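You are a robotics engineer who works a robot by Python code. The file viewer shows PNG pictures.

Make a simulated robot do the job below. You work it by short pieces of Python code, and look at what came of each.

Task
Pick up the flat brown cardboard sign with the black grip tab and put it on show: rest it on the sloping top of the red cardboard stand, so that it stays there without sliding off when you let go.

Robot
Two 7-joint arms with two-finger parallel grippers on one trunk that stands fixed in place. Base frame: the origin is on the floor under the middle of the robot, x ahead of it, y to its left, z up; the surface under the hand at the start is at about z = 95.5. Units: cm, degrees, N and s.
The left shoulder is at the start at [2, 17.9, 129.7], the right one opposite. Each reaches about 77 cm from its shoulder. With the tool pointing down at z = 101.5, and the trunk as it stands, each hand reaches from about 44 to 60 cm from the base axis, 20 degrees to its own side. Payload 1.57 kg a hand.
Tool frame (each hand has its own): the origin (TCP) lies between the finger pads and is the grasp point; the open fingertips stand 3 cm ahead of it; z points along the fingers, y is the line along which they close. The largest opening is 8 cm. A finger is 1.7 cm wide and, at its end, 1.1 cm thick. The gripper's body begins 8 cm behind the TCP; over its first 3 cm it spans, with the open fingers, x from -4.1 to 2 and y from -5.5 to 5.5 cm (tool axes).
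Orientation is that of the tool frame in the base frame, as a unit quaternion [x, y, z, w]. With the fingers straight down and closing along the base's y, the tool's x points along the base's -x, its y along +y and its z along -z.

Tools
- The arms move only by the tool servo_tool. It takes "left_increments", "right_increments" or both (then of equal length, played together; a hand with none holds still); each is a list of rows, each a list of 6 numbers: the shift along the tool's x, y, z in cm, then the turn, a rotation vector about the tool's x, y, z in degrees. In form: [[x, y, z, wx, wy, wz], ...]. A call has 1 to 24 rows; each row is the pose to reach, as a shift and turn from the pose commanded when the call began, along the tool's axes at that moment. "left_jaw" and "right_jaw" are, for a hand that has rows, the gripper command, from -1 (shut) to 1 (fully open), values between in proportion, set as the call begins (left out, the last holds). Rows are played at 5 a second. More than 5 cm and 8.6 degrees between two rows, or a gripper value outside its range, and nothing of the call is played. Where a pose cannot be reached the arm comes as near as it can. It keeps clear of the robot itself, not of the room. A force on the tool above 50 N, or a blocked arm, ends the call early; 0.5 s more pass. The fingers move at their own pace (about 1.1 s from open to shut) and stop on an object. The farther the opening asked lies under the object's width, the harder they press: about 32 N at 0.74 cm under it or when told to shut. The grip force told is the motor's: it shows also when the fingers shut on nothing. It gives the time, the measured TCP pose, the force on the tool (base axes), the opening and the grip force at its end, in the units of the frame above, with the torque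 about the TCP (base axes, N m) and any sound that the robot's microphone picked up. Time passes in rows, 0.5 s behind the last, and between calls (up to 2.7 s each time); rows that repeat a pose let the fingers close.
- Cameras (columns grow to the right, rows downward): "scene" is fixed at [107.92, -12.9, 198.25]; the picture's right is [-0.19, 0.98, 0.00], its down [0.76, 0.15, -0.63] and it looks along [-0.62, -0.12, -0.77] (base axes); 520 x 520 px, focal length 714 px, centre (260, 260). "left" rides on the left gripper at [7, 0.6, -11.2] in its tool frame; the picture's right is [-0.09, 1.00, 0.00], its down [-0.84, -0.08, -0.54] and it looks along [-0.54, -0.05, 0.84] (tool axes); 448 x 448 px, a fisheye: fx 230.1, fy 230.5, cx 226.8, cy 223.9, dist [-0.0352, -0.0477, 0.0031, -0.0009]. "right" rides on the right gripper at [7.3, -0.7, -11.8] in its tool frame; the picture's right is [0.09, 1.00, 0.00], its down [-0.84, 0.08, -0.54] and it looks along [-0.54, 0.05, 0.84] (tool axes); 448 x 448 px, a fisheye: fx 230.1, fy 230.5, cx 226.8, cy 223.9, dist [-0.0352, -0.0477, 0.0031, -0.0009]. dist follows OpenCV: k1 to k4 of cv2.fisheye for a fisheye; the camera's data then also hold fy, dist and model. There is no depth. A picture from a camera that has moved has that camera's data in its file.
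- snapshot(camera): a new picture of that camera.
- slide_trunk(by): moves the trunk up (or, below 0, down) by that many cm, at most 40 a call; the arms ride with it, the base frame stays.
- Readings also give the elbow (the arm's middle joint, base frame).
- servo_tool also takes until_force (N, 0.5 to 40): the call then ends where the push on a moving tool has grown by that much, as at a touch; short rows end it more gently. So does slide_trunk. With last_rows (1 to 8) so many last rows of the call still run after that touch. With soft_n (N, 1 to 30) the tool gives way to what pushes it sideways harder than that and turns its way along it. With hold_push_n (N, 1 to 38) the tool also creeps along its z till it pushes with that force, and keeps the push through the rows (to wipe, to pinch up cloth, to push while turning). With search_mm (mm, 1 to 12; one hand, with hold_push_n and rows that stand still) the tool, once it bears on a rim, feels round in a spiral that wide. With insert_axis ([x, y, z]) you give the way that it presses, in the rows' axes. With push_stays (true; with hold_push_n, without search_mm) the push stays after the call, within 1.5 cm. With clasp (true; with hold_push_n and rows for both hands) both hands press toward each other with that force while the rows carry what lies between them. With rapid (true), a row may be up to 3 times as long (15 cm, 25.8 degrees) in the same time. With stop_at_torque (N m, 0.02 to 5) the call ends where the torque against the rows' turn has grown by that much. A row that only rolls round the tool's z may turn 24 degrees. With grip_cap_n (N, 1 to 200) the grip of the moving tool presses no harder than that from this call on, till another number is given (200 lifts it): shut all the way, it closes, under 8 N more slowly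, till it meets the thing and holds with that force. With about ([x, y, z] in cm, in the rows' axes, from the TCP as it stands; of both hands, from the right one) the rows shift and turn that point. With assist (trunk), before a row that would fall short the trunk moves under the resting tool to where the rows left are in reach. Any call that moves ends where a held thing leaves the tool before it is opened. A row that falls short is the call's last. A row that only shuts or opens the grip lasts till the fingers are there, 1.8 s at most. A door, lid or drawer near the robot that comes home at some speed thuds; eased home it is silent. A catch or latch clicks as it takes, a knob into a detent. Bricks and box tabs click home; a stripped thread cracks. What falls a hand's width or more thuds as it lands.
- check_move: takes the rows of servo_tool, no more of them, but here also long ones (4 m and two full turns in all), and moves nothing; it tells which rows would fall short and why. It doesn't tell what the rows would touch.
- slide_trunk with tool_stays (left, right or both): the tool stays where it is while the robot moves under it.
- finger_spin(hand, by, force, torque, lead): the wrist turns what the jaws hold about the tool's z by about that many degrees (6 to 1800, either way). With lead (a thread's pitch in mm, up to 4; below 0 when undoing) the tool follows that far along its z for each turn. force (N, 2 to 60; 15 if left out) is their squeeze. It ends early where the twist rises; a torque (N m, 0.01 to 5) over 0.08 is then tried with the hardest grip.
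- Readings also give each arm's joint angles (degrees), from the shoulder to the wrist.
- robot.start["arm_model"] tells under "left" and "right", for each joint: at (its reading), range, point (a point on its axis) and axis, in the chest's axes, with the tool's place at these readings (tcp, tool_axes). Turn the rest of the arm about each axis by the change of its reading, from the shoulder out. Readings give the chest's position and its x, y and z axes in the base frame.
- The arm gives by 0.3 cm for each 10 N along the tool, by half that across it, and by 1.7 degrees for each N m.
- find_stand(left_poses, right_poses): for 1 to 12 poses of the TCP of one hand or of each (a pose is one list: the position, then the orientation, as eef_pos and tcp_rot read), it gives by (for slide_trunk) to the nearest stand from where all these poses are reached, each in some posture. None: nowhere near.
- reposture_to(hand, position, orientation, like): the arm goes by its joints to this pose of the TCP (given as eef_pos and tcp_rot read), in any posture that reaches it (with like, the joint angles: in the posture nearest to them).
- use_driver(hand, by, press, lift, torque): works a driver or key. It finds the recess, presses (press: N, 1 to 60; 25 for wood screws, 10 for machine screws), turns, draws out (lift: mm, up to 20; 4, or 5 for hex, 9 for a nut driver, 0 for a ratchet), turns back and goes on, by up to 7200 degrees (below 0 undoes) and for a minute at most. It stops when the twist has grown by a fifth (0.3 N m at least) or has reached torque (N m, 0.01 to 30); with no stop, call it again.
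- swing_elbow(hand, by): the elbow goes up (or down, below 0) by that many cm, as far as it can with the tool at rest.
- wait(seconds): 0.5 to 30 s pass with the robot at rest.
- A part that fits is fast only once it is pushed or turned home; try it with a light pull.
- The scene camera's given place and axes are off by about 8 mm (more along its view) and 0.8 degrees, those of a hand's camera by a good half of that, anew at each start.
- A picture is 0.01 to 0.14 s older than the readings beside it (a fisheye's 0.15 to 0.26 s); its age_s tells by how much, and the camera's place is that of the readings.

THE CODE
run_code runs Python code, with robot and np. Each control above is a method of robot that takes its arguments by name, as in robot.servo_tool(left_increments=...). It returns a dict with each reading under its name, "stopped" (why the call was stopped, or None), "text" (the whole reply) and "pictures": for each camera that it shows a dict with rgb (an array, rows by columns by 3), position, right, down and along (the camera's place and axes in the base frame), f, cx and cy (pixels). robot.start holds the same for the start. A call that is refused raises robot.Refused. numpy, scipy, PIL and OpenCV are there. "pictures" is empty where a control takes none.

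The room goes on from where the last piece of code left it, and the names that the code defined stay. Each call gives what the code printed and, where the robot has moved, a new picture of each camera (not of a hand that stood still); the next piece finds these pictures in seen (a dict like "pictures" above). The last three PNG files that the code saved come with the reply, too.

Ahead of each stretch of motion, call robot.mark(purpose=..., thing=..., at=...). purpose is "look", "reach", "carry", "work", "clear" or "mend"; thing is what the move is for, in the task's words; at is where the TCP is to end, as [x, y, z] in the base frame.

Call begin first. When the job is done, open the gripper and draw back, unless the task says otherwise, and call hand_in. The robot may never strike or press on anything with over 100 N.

Request:
begin()

```text
The code runs in /workdir/runs/start0.
time: 0.0
left_eef_pos: [39.56, -6.3, 123.86]
left_tcp_rot: [-0.001, 1.0, 0.001, 0.0]
left_contact_force: [0.0, 0.4, -0.4]
left_wrist_torque: [-0.01, 0.0, -0.02]
left_grip_width: 8.0
left_finger_force: 0.0
left_joint angles: [98.2, 3.7, -70.2, 77.4, 94.0, -111.6, 76.0]
left_elbow: [30.64, 17.24, 134.85]
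right_eef_pos: [27.38, -37.32, 116.68]
right_tcp_rot: [0.0, 1.0, 0.0, -0.001]
right_contact_force: [0.0, -0.4, -0.6]
right_wrist_torque: [0.01, -0.02, 0.02]
right_grip_width: 8.0
right_finger_force: 0.1
right_joint angles: [11.5, 121.2, -16.4, 120.3, 115.8, -72.8, 18.6]
right_elbow: [1.75, -43.3, 144.31]
trunk travel left (down, up): [-35.0, 22.0]
chest position: [-0.05, -0.01, 129.64]
chest axes: [[1.0, 0.0, 0.0], [0.0, 1.0, 0.0], [0.0, 0.0, 1.0]]
at 0 s; pictures: scene, right, left
```

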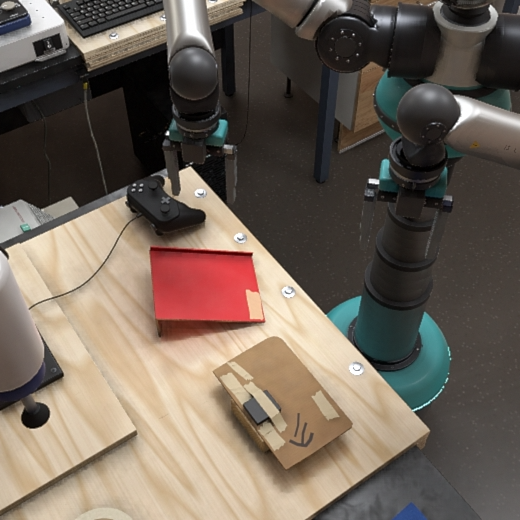

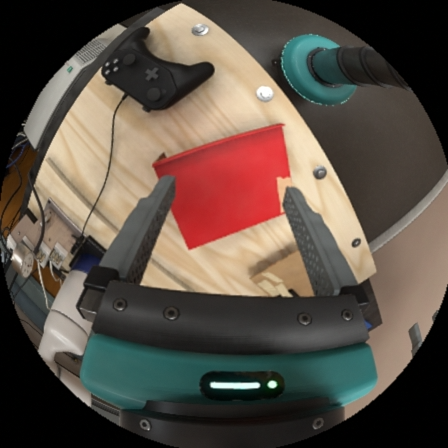

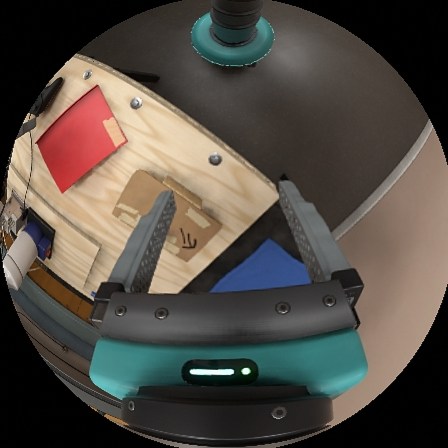

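```python
from PIL import Image
import cv2, json
S=robot.start
print(S.keys())
for k,p in S['pictures'].items():
    print(k,{a:(b if a!='rgb' else b.shape) for a,b in p.items()})
def crop(p,box,s,name):
    im=Image.fromarray(p['rgb'] if isinstance(p,dict) else p).crop(box)
    im=im.resize((int(im.width*s),int(im.height*s)),Image.BICUBIC); im.save(name)
P0=S['pictures']
crop(P0['scene'],(130,220,390,480),4,'a.png')
crop(P0['left'],(20,60,260,300),4,'b.png')
crop(P0['right'],(120,90,360,330),4,'c.png')
print(S['arm_model'])
```

```text
dict_keys(['stopped', 'text', 'time', 'left_eef_pos', 'left_tcp_rot', 'left_contact_force', 'left_wrist_torque', 'left_grip_width', 'left_finger_force', 'left_joint angles', 'left_elbow', 'right_eef_pos', 'right_tcp_rot', 'right_contact_force', 'right_wrist_torque', 'right_grip_width', 'right_finger_force', 'right_joint angles', 'right_elbow', 'trunk travel left (down, up)', 'chest position', 'chest axes', 'pictures', 'arm_model'])
scene {'position': array([107.92, -12.9 , 198.25]), 'right': array([-0.1901,  0.9818,  0.    ]), 'down': array([ 0.7598,  0.1471, -0.6333]), 'along': array([-0.6217, -0.1204, -0.7739]), 'f': 714.3, 'cx': 260.0, 'cy': 260.0, 'age_s': 0.037, 'rgb': (520, 520, 3)}
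right {'position': array([ 19.99, -38.12, 128.42]), 'right': array([-0.0919,  0.9957,  0.    ]), 'down': array([0.8369, 0.0772, 0.5419]), 'along': array([ 0.5395,  0.0498, -0.8404]), 'f': 230.1, 'cx': 226.8, 'cy': 223.9, 'fy': 230.5, 'dist': array([-0.0352, -0.0477,  0.0031, -0.0009]), 'model': 'fisheye', 'age_s': 0.185, 'rgb': (448, 448, 3)}
left {'position': array([ 32.6 ,  -5.61, 135.1 ]), 'right': array([ 9.00e-02,  9.96e-01, -3.00e-04]), 'down': array([ 0.8363, -0.0754,  0.5431]), 'along': array([ 0.5408, -0.0492, -0.8397]), 'f': 230.1, 'cx': 226.8, 'cy': 223.9, 'fy': 230.5, 'dist': array([-0.0352, -0.0477,  0.0031, -0.0009]), 'model': 'fisheye', 'age_s': 0.205, 'rgb': (448, 448, 3)}
{'left': {'at': [98.22, 3.72, -70.15, 77.43, 93.99, -111.58, 76.0], 'range': [[-66.0, 170.0], [-23.0, 147.0], [-147.0, 147.0], [2.0, 144.0], [-164.0, 164.0], [-115.0, 115.0], [-172.0, 172.0]], 'point': [[2.0, 11.32, 0.0], [2.0, 17.92, 0.0], [10.63, 18.49, 1.25], [30.79, 17.15, 5.13], [35.46, 10.15, 8.47], [39.6, -6.33, 15.19], [39.6, -6.33, 9.69]], 'axis': [[0.0, -1.0, 0.0], [-0.143, 0.0, 0.9897], [-0.9876, -0.0649, -0.1427], [0.1563, -0.3388, -0.9278], [-0.2265, 0.902, -0.3676], [-0.9699, -0.2434, 0.0005], [0.0005, -0.0002, 1.0]], 'slides': [False, False, False, False, False, False, False], 'tcp': [39.59, -6.33, -5.81], 'tool_axes': [[-1.0, -0.0015, 0.0005], [-0.0015, 1.0, 0.0002], [-0.0005, 0.0002, -1.0]]}, 'right': {'at': [11.48, 121.19, -16.39, 120.26, 115.77, -72.83, 18.61], 'range': [[-66.0, 170.0], [-23.0, 147.0], [-147.0, 147.0], [2.0, 144.0], [-164.0, 164.0], [-115.0, 115.0], [-172.0, 172.0]], 'point': [[2.0, -11.32, 0.0], [2.0, -17.92, 0.0], [1.1, -25.4, 4.43], [1.8, -43.25, 14.65], [10.74, -42.92, 13.29], [27.29, -37.35, 7.89], [27.29, -37.35, 2.39]], 'axis': [[0.0, -1.0, 0.0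], [-0.98, 0.0, -0.1991], [-0.1031, -0.8555, 0.5075], [0.1132, 0.4968, 0.8605], [0.9055, 0.3049, -0.2952], [0.3191, -0.9477, -0.0001], [0.0001, 0.0002, -1.0]], 'slides': [False, False, False, False, False, False, False], 'tcp': [27.29, -37.35, -13.11], 'tool_axes': [[-1.0, 0.0, -0.0001], [0.0, 1.0, 0.0002], [0.0001, 0.0002, -1.0]]}}
at 0 s; pictures: a.png, b.png, c.png
```

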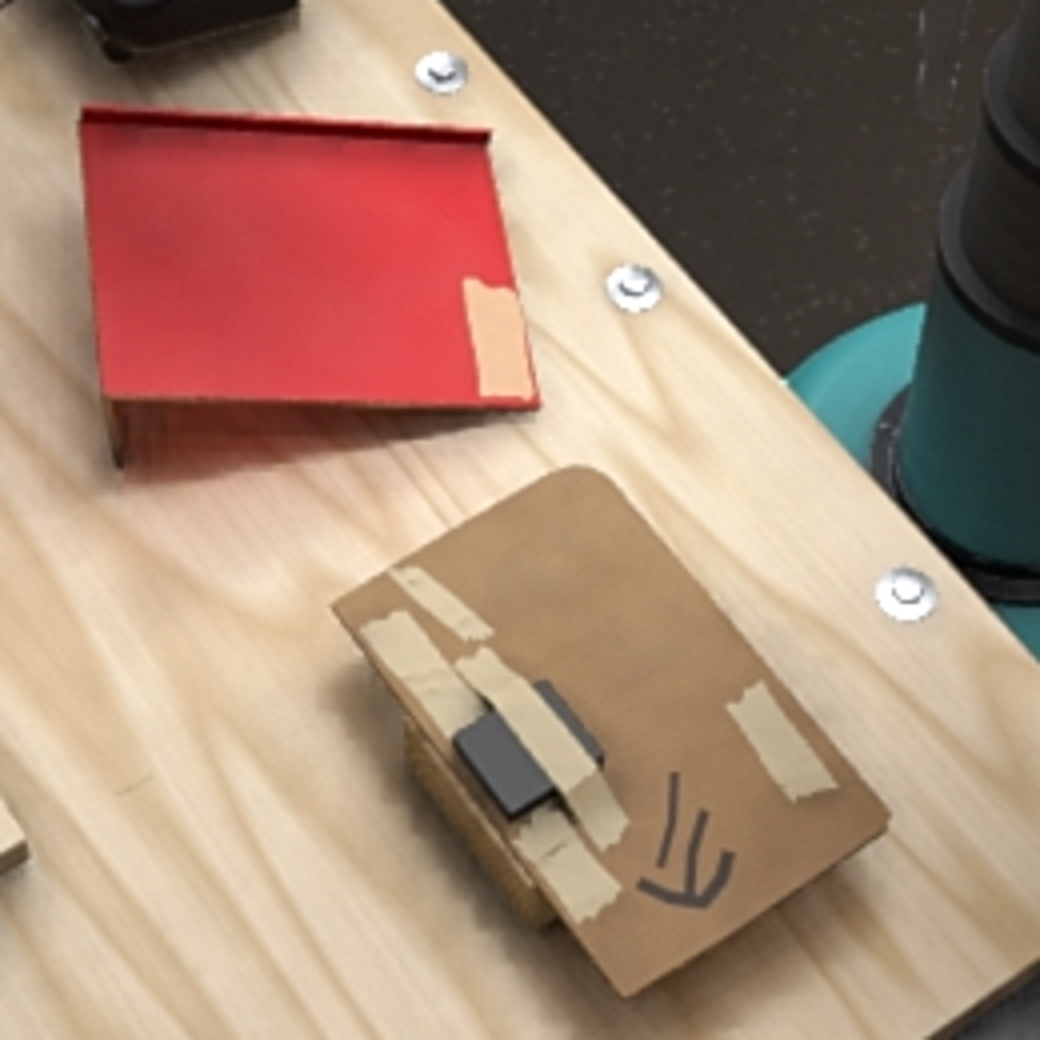

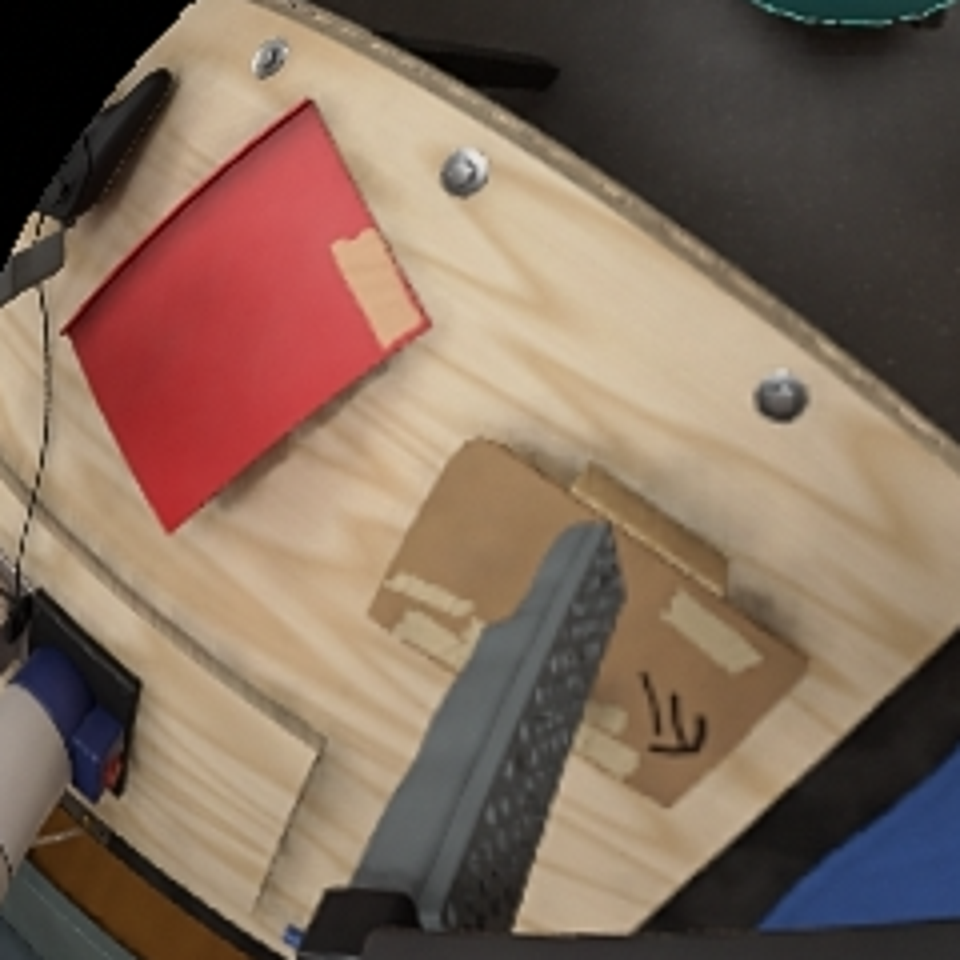

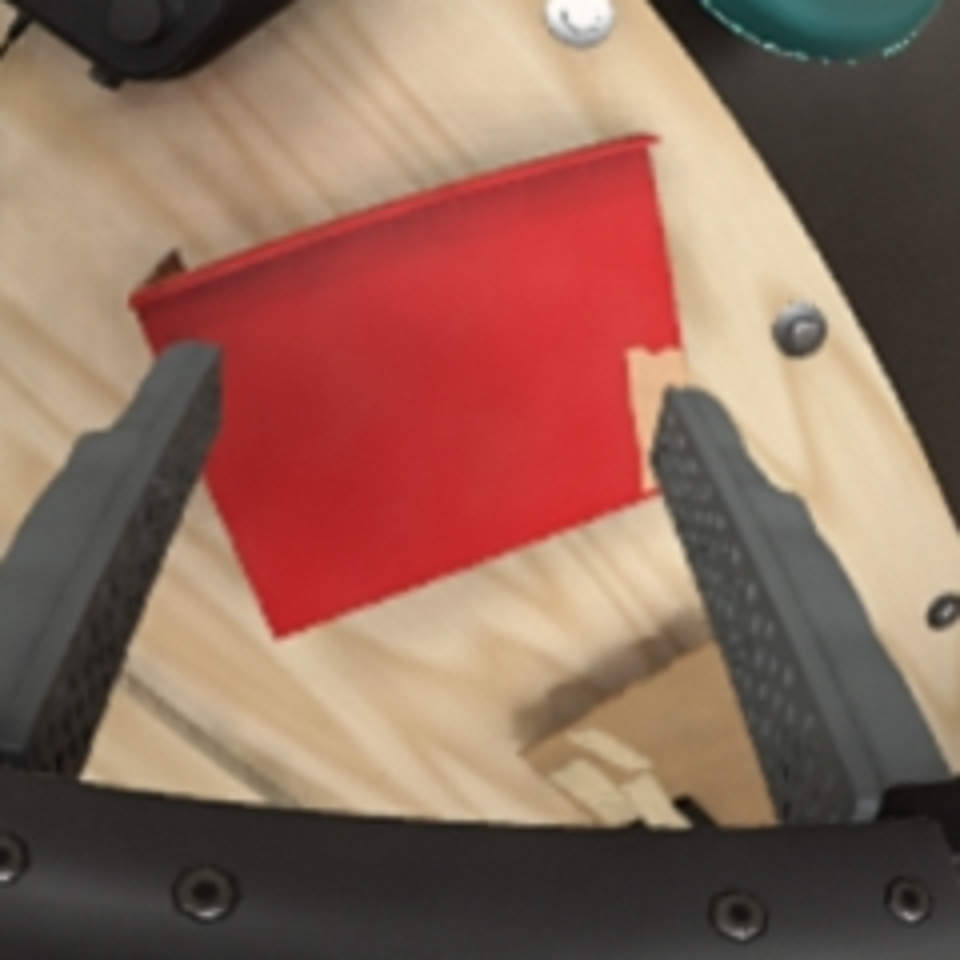

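```python
from scipy.spatial.transform import Rotation as Rot
from scipy.optimize import least_squares
def ray(p,u,v):
    if p.get('model')=='fisheye':
        K=np.array([[p['f'],0,p['cx']],[0,p['fy'],p['cy']],[0,0,1]])
        xd=(u-p['cx'])/p['f']; yd=(v-p['cy'])/p['fy']; td=np.hypot(xd,yd); k=p['dist']
        t=td
        for _ in range(30):
            f=t*(1+k[0]*t**2+k[1]*t**4+k[2]*t**6+k[3]*t**8)-td
            df=1+3*k[0]*t**2+5*k[1]*t**4+7*k[2]*t**6+9*k[3]*t**8
            t-=f/df
        d=np.array([np.sin(t)*xd/td,np.sin(t)*yd/td,np.cos(t)])
    else:
        d=np.array([(u-p['cx'])/p['f'],(v-p['cy'])/p['f'],1.]); d/=np.linalg.norm(d)
    return np.array(p['position']), d[0]*np.array(p['right'])+d[1]*np.array(p['down'])+d[2]*np.array(p['along'])
def proj(p,X):
    X=np.atleast_2d(X)-p['position']
    x=X@p['right']; y=X@p['down']; z=X@p['along']
    if p.get('model')=='fisheye':
        r=np.hypot(x,y); t=np.arctan2(r,z); k=p['dist']
        td=t*(1+k[0]*t**2+k[1]*t**4+k[2]*t**6+k[3]*t**8)
        return np.stack([p['cx']+p['f']*td*x/r,p['cy']+p['fy']*td*y/r],1)
    return np.stack([p['cx']+p['f']*x/z,p['cy']+p['f']*y/z],1)
def tri(obs):
    A=np.zeros((3,3));b=np.zeros(3);R=[]
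    for p,uv in obs:
        o,d=ray(p,*uv); M=np.eye(3)-np.outer(d,d); A+=M;b+=M@o;R.append((o,M))
    X=np.linalg.solve(A,b)
    return X.round(2),[round(float(np.linalg.norm(M@(X-o))),2) for o,M in R]
def onz(p,uv,z):
    o,d=ray(p,*uv); return o+d*(z-o[2])/d[2]
def A(u,v): return (130+u/4-.5,220+v/4-.5)
def B(u,v): return (20+u/4-.5,60+v/4-.5)
def C(u,v): return (120+u/4-.5,90+v/4-.5)
sc,lf,rt=P0['scene'],P0['left'],P0['right']
pts={
'bolt2':[(sc,A(441,73)),(lf,B(270,58)),(rt,C(580,15))],
'bolt3':[(sc,A(635,287)),(lf,B(465,172)),(rt,C(799,328))],
'bolt4':[(sc,A(906,593)),(lf,B(781,396)),(rt,C(945,610))],
'st_hi_rim':[(sc,A(82,108)),(lf,B(62,331)),(rt,C(130,300))],
'st_lo_rim':[(sc,A(491,130)),(lf,B(309,99)),(rt,C(659,138))],
'st_hi':[(sc,A(104,397)),(lf,B(171,533)),(rt,C(276,638))],
'st_lo':[(sc,A(540,407)),(lf,B(431,323))],
'sg_a':[(sc,A(331,606)),(lf,B(368,613)),(rt,C(520,750))],
'sg_b':[(sc,A(627,996)),(lf,B(668,808))],
'sg_c':[(sc,A(890,822)),(lf,B(808,660))],
'sg_round':[(sc,A(585,465)),(lf,B(474,438))],
'arrow':[(sc,A(705,905)),(lf,B(697,750))],
}
for k,o in pts.items(): print(k,*tri(o))
crop(sc,(215,360,315,460),10,'a.png')
crop(sc,(135,235,275,345),7,'b.png')
crop(lf,(100,155,230,275),8,'c.png')
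```

```text
bolt2 [ 19.75 -33.29  94.13] [0.7, 0.72, 0.83]
bolt3 [ 30.72 -22.19  94.39] [0.44, 0.54, 0.66]
bolt4 [44.15 -8.71 94.57] [0.27, 0.31, 0.54]
st_hi_rim [ 30.06 -47.72  99.88] [0.63, 0.44, 0.45]
st_lo_rim [ 23.9  -29.99  95.45] [0.69, 0.69, 0.75]
st_hi [ 44.43 -42.58  99.2 ] [0.53, 0.26, 0.36]
st_lo [ 38.18 -25.4   94.46] [0.26, 0.26]
sg_a [ 51.46 -31.25  97.94] [0.41, 0.19, 0.44]
sg_b [ 65.39 -17.34  98.13] [0.12, 0.12]
sg_c [56.6  -8.68 97.95] [0.14, 0.14]
sg_round [ 43.29 -22.58  98.4 ] [0.21, 0.21]
arrow [ 61.4  -15.02  98.22] [0.07, 0.07]
at 0 s; pictures: a.png, b.png, c.png
```

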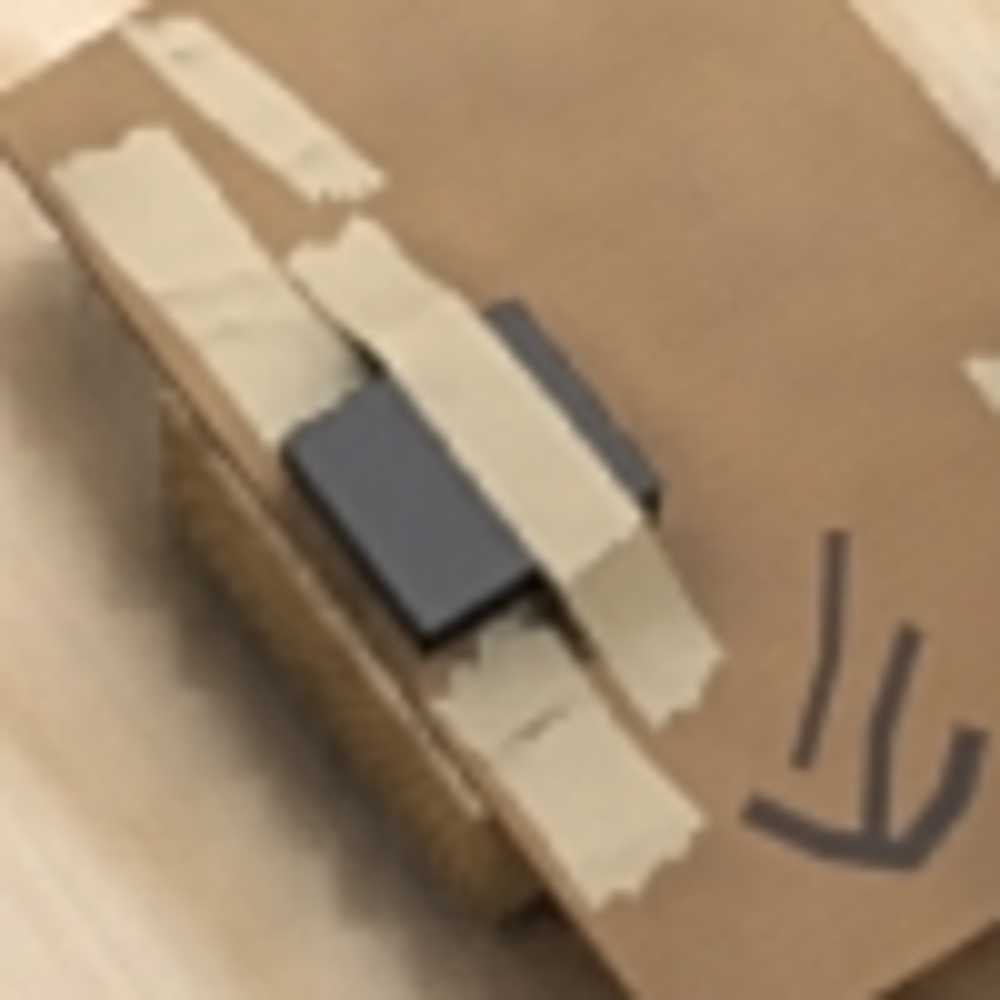

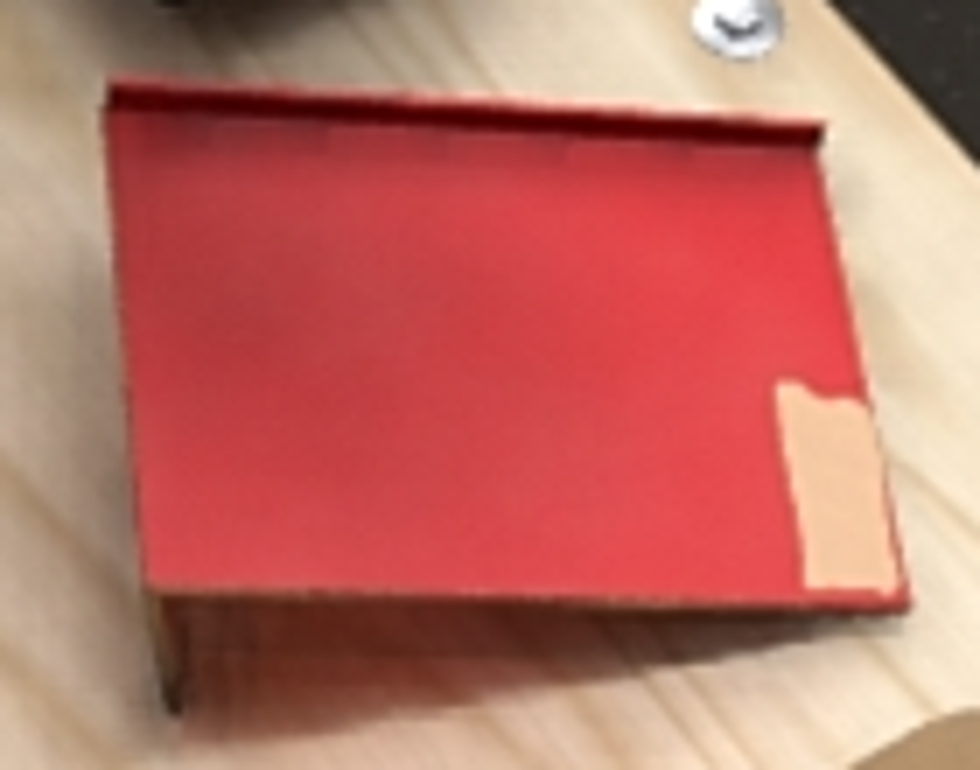

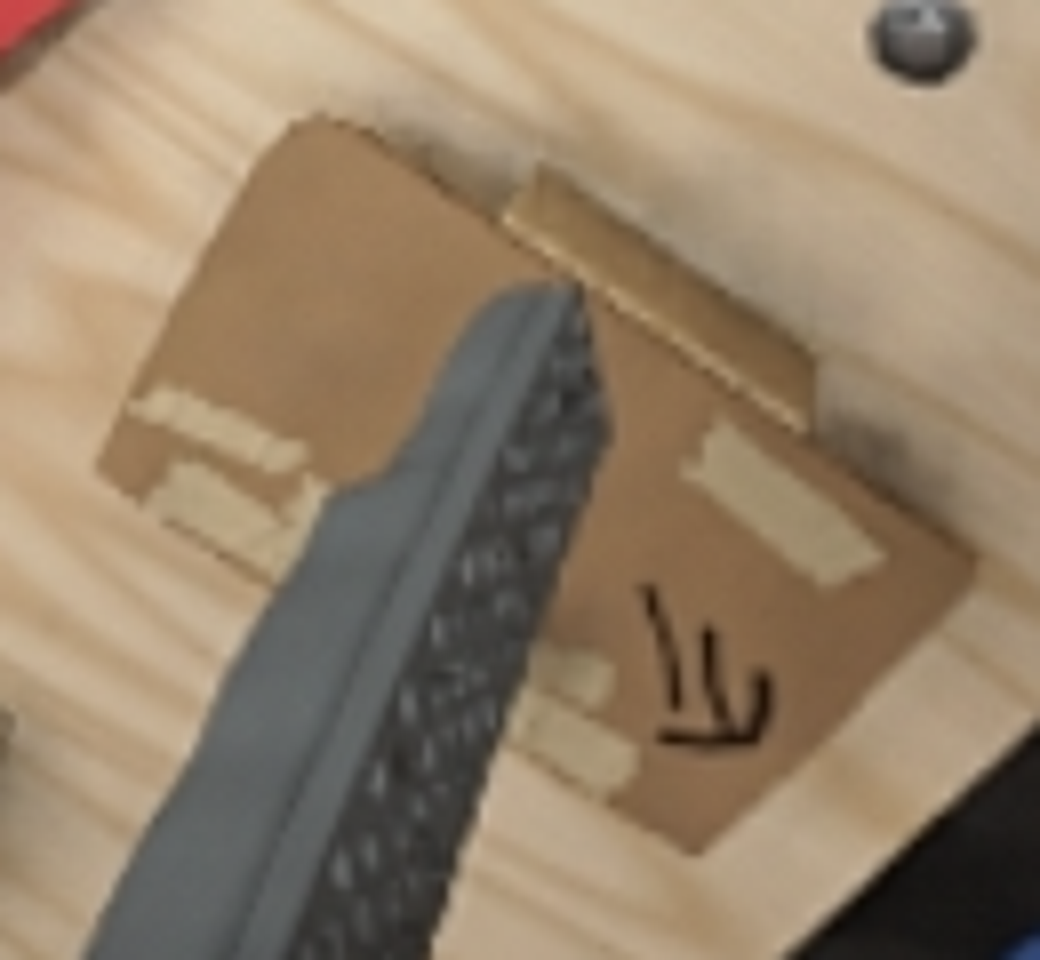

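```python
def D(u,v): return (215+u/10-.5,360+v/10-.5)
for z in (98.8,99.5):
    T=np.array([onz(sc,D(*q),z) for q in [(283,445),(425,635),(660,485),(510,295)]])
    print(T.round(2),T.mean(0).round(2),[np.linalg.norm(T[i]-T[(i+1)%4]).round(2) for i in range(4)])
def Rtool(yaw_y,lean=0,roll=0):
    a=np.radians(yaw_y); y=np.array([np.cos(a),np.sin(a),0]); z=np.array([0,0,-1.]); x=np.cross(y,z)
    return Rot.from_matrix(np.stack([x,y,z],1))*Rot.from_rotvec([0,-np.radians(lean),0])*Rot.from_rotvec([np.radians(roll),0,0])
print(Rtool(45,10).as_matrix().round(2))
cur={'p':np.array(S['right_eef_pos']),'R':Rot.from_quat(S['right_tcp_rot'])}
def row(p,R,c=None):
    c=c or cur
    return list(c['R'].inv().apply(np.array(p)-c['p']))+list(np.degrees((c['R'].inv()*R).as_rotvec()))
for yaw,lean in [(45,0),(45,5),(45,10),(135,0),(135,5)]:
    for p in ([56.8,-22.5,101.5],):
        R=Rtool(yaw,lean)
        r=robot.check_move(right_increments=[row([p[0],p[1],p[2]+8],R),row(p,R)])
        print(yaw,lean,r['text'])
        print('   ',robot.find_stand(right_poses=[list(p)+list(R.as_quat())])['text'])
```

```text
[[ 56.74 -25.52  98.8 ]
 [ 59.46 -22.75  98.8 ]
 [ 56.31 -19.68  98.8 ]
 [ 53.51 -22.56  98.8 ]] [ 56.51 -22.63  98.8 ] [np.float64(3.88), np.float64(4.4), np.float64(4.01), np.float64(4.38)]
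[[ 57.1  -25.43  99.5 ]
 [ 59.8  -22.68  99.5 ]
 [ 56.67 -19.64  99.5 ]
 [ 53.9  -22.49  99.5 ]] [ 56.87 -22.56  99.5 ] [np.float64(3.85), np.float64(4.37), np.float64(3.98), np.float64(4.35)]
[[-0.7   0.71  0.12]
 [ 0.7   0.71 -0.12]
 [-0.17 -0.   -0.98]]
45 0 every row is in reach
    by: None
45 5 every row is in reach
    by: None
45 10 every row is in reach
    by: -10.0
135 0 every row is in reach
    by: None
135 5 every row is in reach
    by: None
at 0 s; pictures: scene
```

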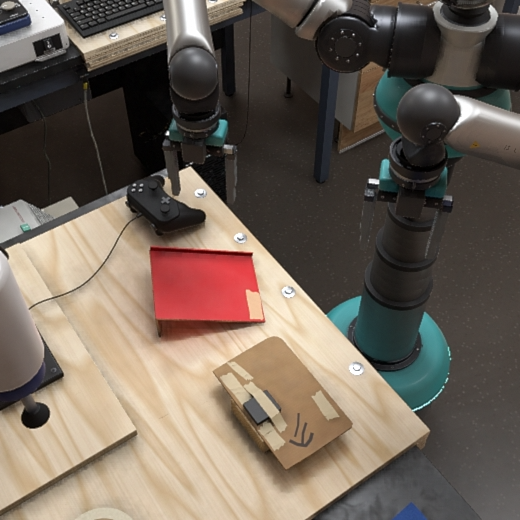

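```python
from scipy.interpolate import CubicSpline
from scipy.spatial.transform import Slerp
LOG=[]
def path(wps,n,ease=True):
    # wps: list of (p,R) after the current commanded pose; smooth rows
    P=[cur['p']]+[np.array(w[0],float) for w in wps]; Rs=[cur['R']]+[w[1] for w in wps]
    rv=np.array([(cur['R'].inv()*R).as_rotvec() for R in Rs]); P=np.array(P)
    d=np.r_[0,np.cumsum(np.maximum(np.linalg.norm(np.diff(P,axis=0),axis=1),np.degrees(np.linalg.norm(np.diff(rv,axis=0),axis=1))*0.4)+1e-6)]; d/=d[-1]
    from scipy.interpolate import PchipInterpolator as PI
    fp=PI(d,P); fr=PI(d,rv)
    t=np.arange(1,n+1)/n
    s=0.35*t+0.65*(3*t**2-2*t**3) if ease else t
    return [(fp(x),cur['R']*Rot.from_rotvec(fr(x))) for x in s]
def go(poses,**kw):
    rows=[row(p,R) for p,R in poses]
    r=robot.servo_tool(right_increments=rows,**kw)
    if r['stopped'] is None and 'until_force' not in kw:
        cur['p'],cur['R']=np.array(poses[-1][0]),poses[-1][1]
    else:
        cur['p'],cur['R']=np.array(r['right_eef_pos']),Rot.from_quat(r['right_tcp_rot'])
    LOG.append(r); print(r['text']); return r
Rg=Rtool(45,3)
pre=np.array([56.2,-22.3,108.0])
ps=path([([44,-29,114],Rtool(65,2)),(pre,Rg)],13)
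print(robot.check_move(right_increments=[row(*q) for q in ps])['text'])
robot.mark(purpose='reach',thing='black grip tab of the brown cardboard sign',at=pre.tolist())
r=go(ps,right_jaw=0.7)
print(r['pictures'].keys())
```

```text
every row is in reach
time: 5.4
left_eef_pos: [39.57, -6.29, 123.86]
left_tcp_rot: [-0.001, 1.0, 0.001, 0.0]
left_contact_force: [0.3, 0.4, 0.0]
left_wrist_torque: [0.02, 0.0, 0.0]
left_grip_width: 8.0
left_finger_force: 0.1
left_joint angles: [95.9, 4.0, -69.7, 79.0, 92.0, -111.4, 76.5]
left_elbow: [30.89, 17.23, 135.13]
right_eef_pos: [56.21, -22.33, 107.97]
right_tcp_rot: [0.383, 0.924, -0.012, 0.023]
right_contact_force: [-0.2, 0.6, 0.0]
right_wrist_torque: [-0.02, -0.02, 0.02]
right_grip_width: 6.83
right_finger_force: 0.0
right_joint angles: [83.3, 26.0, -78.3, 47.0, 76.8, -91.2, 65.2]
right_elbow: [29.15, -28.03, 128.39]
right joints allow a turn about the tool's z of: [110.0, -230.0]
trunk travel left (down, up): [-35.0, 22.0]
chest position: [-0.02, -0.01, 131.15]
chest axes: [[1.0, 0.0, -0.0001], [0.0, 1.0, -0.0001], [0.0001, 0.0001, 1.0]]
dict_keys([])
at 5 s; pictures: scene, right
```

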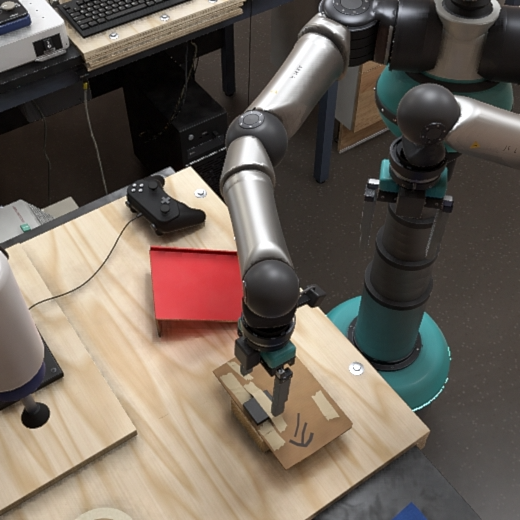

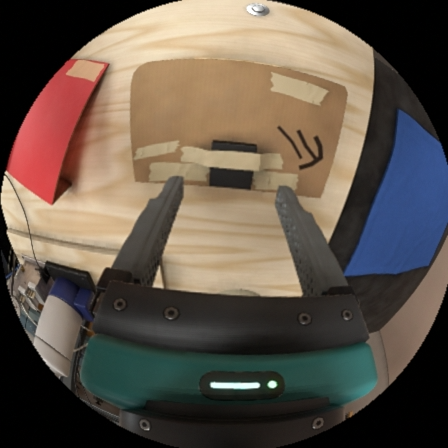

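```python
P1=dict(seen); r1=P1['right']; s1=P1['scene']
print({a:b for a,b in r1.items() if a!='rgb'})
crop(r1,(165,110,305,220),7,'a.png')
crop(r1,(110,0,370,220),4,'b.png')
crop(r1,(0,40,140,220),6,'c.png')
```

```text
{'position': array([ 50.05, -17.19, 119.21]), 'right': array([ 0.6394,  0.7688, -0.0099]), 'down': array([ 0.6274, -0.5142,  0.5848]), 'along': array([ 0.4445, -0.3801, -0.8112]), 'f': 230.1, 'cx': 226.8, 'cy': 223.9, 'fy': 230.5, 'dist': array([-0.0352, -0.0477,  0.0031, -0.0009]), 'model': 'fisheye', 'age_s': 0.182}
at 5 s; pictures: a.png, b.png, c.png
```

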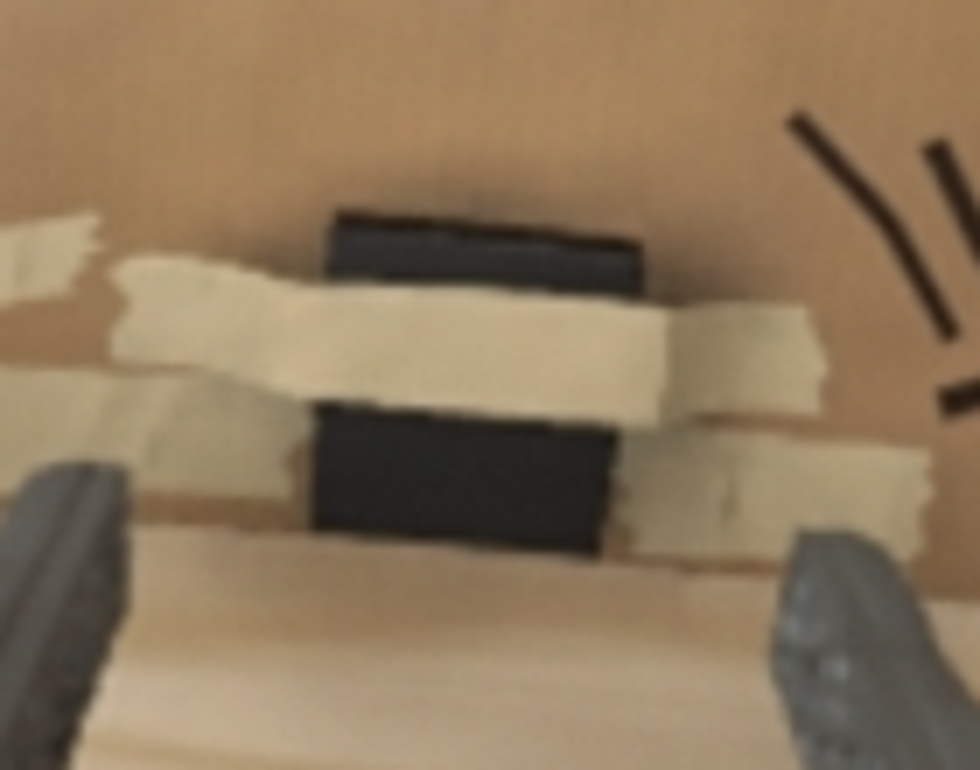

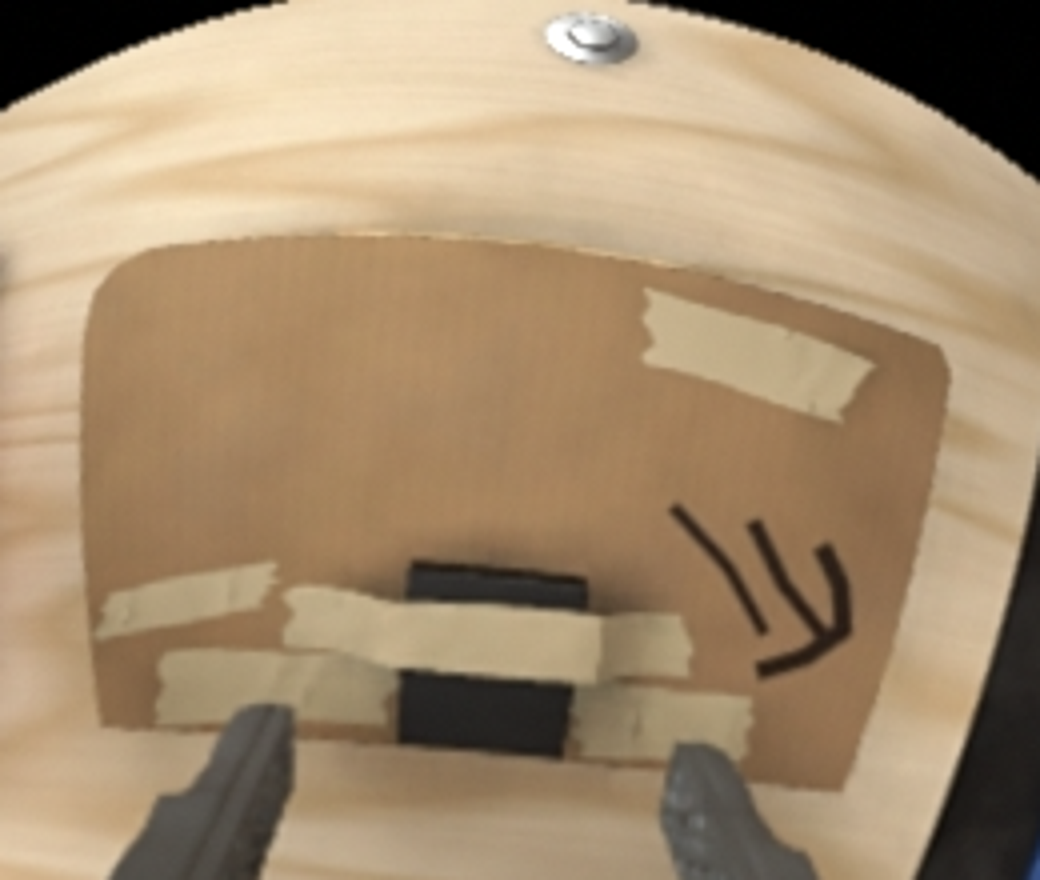

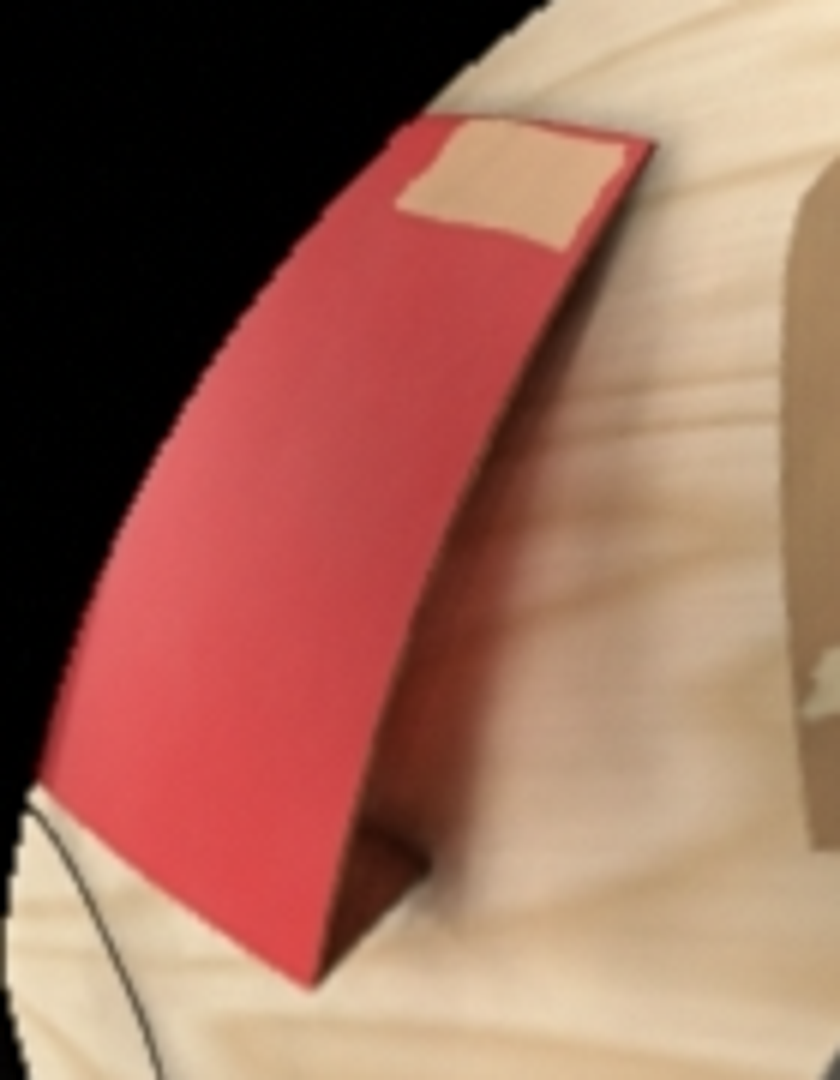

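```python
def mk(x0,y0,s): return lambda u,v:(x0+u/s-.5,y0+v/s-.5)
E=mk(165,110,7); F=mk(110,0,4); G=mk(0,40,6); H=mk(135,235,7); I=mk(100,155,8)
cams={'sc':(sc,'scene'),'lf':(lf,'left'),'rt':(rt,'right'),'r1':(r1,'right')}
obs={
'bolt2':dict(sc=A(441,73),lf=B(270,58),rt=C(580,15)),
'bolt3':dict(sc=A(635,287),lf=B(465,172),rt=C(799,328)),
'bolt4':dict(sc=A(906,593),lf=B(781,396),rt=C(945,610),r1=F(591,38)),
'st_hi_rim':dict(sc=H(108,80),lf=B(62,331),rt=C(130,300)),
'st_lo_rim':dict(sc=H(825,123),lf=B(309,99),rt=C(659,138)),
'st_hi':dict(sc=H(146,585),lf=B(171,533),rt=C(276,638),r1=G(312,990)),
'st_lo':dict(sc=H(910,606),lf=B(431,323),r1=G(656,143)),
'st_foot':dict(sc=H(175,714),r1=G(432,866)),
'st_tape1':dict(sc=H(778,383),lf=B(331,241),rt=C(627,349),r1=G(394,206)),
'st_tape2':dict(sc=H(806,587),lf=B(384,347),rt=C(643,491),r1=G(566,251)),
'sg_a':dict(sc=A(331,606),lf=I(95,466),rt=C(520,750),r1=F(102,726)),
'sg_b':dict(sc=A(627,996),lf=I(697,857),r1=F(843,791)),
'arrow1':dict(sc=D(838,532),lf=I(647,586),r1=E(793,116)),
'arrow2':dict(sc=D(912,625),lf=I(710,628),r1=E(932,143)),
'arrow3':dict(sc=D(748,806),lf=I(660,738),r1=F(759,671)),
'arrow4':dict(sc=D(972,732),lf=I(763,674),r1=F(823,546)),
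'tape_a':dict(sc=A(838,787),lf=I(887,556),r1=F(876,365)),
'tape_b':dict(sc=A(795,802),lf=I(828,587),r1=F(843,423)),
'tape_c':dict(sc=A(765,680),lf=I(722,418),r1=F(646,288)),
'tab_oL':dict(sc=D(283,443),r1=E(311,530)),
'tab_oR':dict(sc=D(425,633),r1=E(601,556)),
'tab_iR':dict(sc=D(660,485),r1=E(644,258)),
'tab_iL':dict(sc=D(512,295),r1=E(331,229)),
}
def corr(p,e):
    M=np.stack([p['right'],p['down'],p['along']],1)
    q=dict(p); q['position']=p['position']+M@e[:3]
    M2=M@Rot.from_rotvec(np.radians(e[3:])).as_matrix()
    q['right'],q['down'],q['along']=M2.T; return q
def BA(obs,cams,extra=None):
    names=list(obs); X0=np.array([tri([(cams[c][0],uv) for c,uv in obs[n].items()])[0] for n in names])
    mounts=['scene','left','right']
    sig={'scene':[.5,.5,.9,.5,.5,.5],'left':[.3,.3,.3,.3,.3,.3],'right':[.3,.3,.3,.3,.3,.3]}
    def f(x):
        e={m:x[6*i:6*i+6] for i,m in enumerate(mounts)}; X=dict(zip(names,x[18:].reshape(-1,3)))
        cc={c:corr(p,e[m]) for c,(p,m) in cams.items()}
        res=[(proj(cc[c],X[n])[0]-np.array(uv))/0.5 for n in names for c,uv in obs[n].items()]
        res+=[e[m]/sig[m] for m in mounts]
        if extra: res.append(np.array(extra(X,cc,e)))
        return np.concatenate(res)
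    s=least_squares(f,np.r_[np.zeros(18),X0.ravel()],loss='soft_l1',f_scale=2)
    e={m:s.x[6*i:6*i+6] for i,m in enumerate(mounts)}; X=dict(zip(names,s.x[18:].reshape(-1,3)))
    cc={c:corr(p,e[m]) for c,(p,m) in cams.items()}
    for m in mounts: print(m,e[m].round(2))
    for n in names: print(n,X[n].round(2),{c:np.linalg.norm(proj(cc[c],X[n])[0]-uv).round(1).item() for c,uv in obs[n].items()})
    return e,X,cc
e,X,cc=BA(obs,cams)
```

```text
scene [-0.31 -0.06  1.94 -0.06  0.43  0.39]
left [ 0.29 -0.01 -0.82  0.29 -0.04 -0.08]
right [-0.11  0.01  0.45 -0.31 -0.17 -0.22]
bolt2 [ 19.65 -33.08  94.3 ] {'sc': 0.4, 'lf': 0.2, 'rt': 0.4}
bolt3 [ 30.55 -22.13  94.27] {'sc': 0.2, 'lf': 0.3, 'rt': 0.2}
bolt4 [44.06 -8.65 94.33] {'sc': 0.1, 'lf': 0.2, 'rt': 0.1, 'r1': 0.1}
st_hi_rim [ 29.87 -47.12 100.67] {'sc': 0.1, 'lf': 0.2, 'rt': 0.1}
st_lo_rim [ 23.75 -29.85  95.52] {'sc': 0.4, 'lf': 0.3, 'rt': 0.2}
st_hi [ 44.01 -42.26  99.73] {'sc': 0.2, 'lf': 0.4, 'rt': 0.2, 'r1': 0.1}
st_lo [ 37.76 -25.12  94.41] {'sc': 0.1, 'lf': 0.2, 'r1': 0.2}
st_foot [ 43.97 -42.19  94.19] {'sc': 0.1, 'r1': 0.2}
st_tape1 [ 32.14 -29.57  95.28] {'sc': 0.3, 'lf': 0.5, 'rt': 0.2, 'r1': 0.2}
st_tape2 [ 38.27 -27.63  95.34] {'sc': 0.1, 'lf': 0.3, 'rt': 0.4, 'r1': 0.1}
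sg_a [ 51.17 -31.18  98.23] {'sc': 0.3, 'lf': 0.3, 'rt': 0.6, 'r1': 0.3}
sg_b [ 65.02 -17.13  98.46] {'sc': 0.2, 'lf': 0.3, 'r1': 0.1}
arrow1 [ 55.99 -16.7   98.46] {'sc': 0.1, 'lf': 0.2, 'r1': 0.1}
arrow2 [ 57.34 -15.37  98.51] {'sc': 0.0, 'lf': 0.3, 'r1': 0.1}
arrow3 [ 60.64 -17.32  98.49] {'sc': 0.1, 'lf': 0.4, 'r1': 0.2}
arrow4 [ 58.85 -14.23  98.45] {'sc': 0.2, 'lf': 0.3, 'r1': 0.2}
tape_a [ 55.64 -10.55  98.78] {'sc': 0.2, 'lf': 0.7, 'r1': 0.4}
tape_b [ 56.46 -12.11  98.62] {'sc': 0.1, 'lf': 0.6, 'r1': 0.2}
tape_c [ 51.48 -13.98  98.49] {'sc': 0.8, 'lf': 0.4, 'r1': 0.4}
tab_oL [ 56.44 -25.19  99.24] {'sc': 0.3, 'r1': 0.2}
tab_oR [ 59.2  -22.4   99.33] {'sc': 0.4, 'r1': 0.2}
tab_iR [ 56.15 -19.39  99.3 ] {'sc': 0.2, 'r1': 0.1}
tab_iL [ 53.39 -22.17  99.31] {'sc': 0.0, 'r1': 0.0}
at 5 s; pictures: none, as the robot has not moved
```

```python
from PIL import ImageDraw
def over(p,pts,box,s,name,lines=None):
    im=Image.fromarray(p['rgb']).crop(box); im=im.resize((int(im.width*s),int(im.height*s)),Image.BICUBIC); d=ImageDraw.Draw(im)
    def T(X):
        uv=proj(p,X); return [((u+.5-box[0])*s,(v+.5-box[1])*s) for u,v in uv]
    if len(pts):
        for x,y in T(np.array(pts)): d.ellipse((x-3,y-3,x+3,y+3),fill=(0,255,0))
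    for L in lines or []:
        L=np.array(L); Q=np.concatenate([np.linspace(L[i],L[i+1],12) for i in range(len(L)-1)])
        d.line(T(Q),fill=(0,255,255),width=1)
    im.save(name)
def tips(r,h='right'):
    p=np.array(r[h+'_eef_pos']);R=Rot.from_quat(r[h+'_tcp_rot']);w=r[h+'_grip_width']/2
    L=[]
    for s in (-1,1):
        L.append(p+R.apply([[.85,s*w,0],[.85,s*w,3],[-.85,s*w,3],[-.85,s*w,0]]))
        L.append(p+R.apply([[.85,s*w,3],[.85,s*(w+1.1),3],[-.85,s*(w+1.1),3],[-.85,s*w,3]]))
    return L
over(corr(r1,e['right']),[],(140,150,330,260),5.5,'a.png',tips(LOG[-1]))
over(corr(s1,e['scene']),[],(220,340,310,430),11,'b.png',tips(LOG[-1]))
over(corr(sc,e['scene']),[],(150,130,250,220),10,'c.png',tips(S))
```

```text
at 5 s; pictures: a.png, b.png, c.png
```

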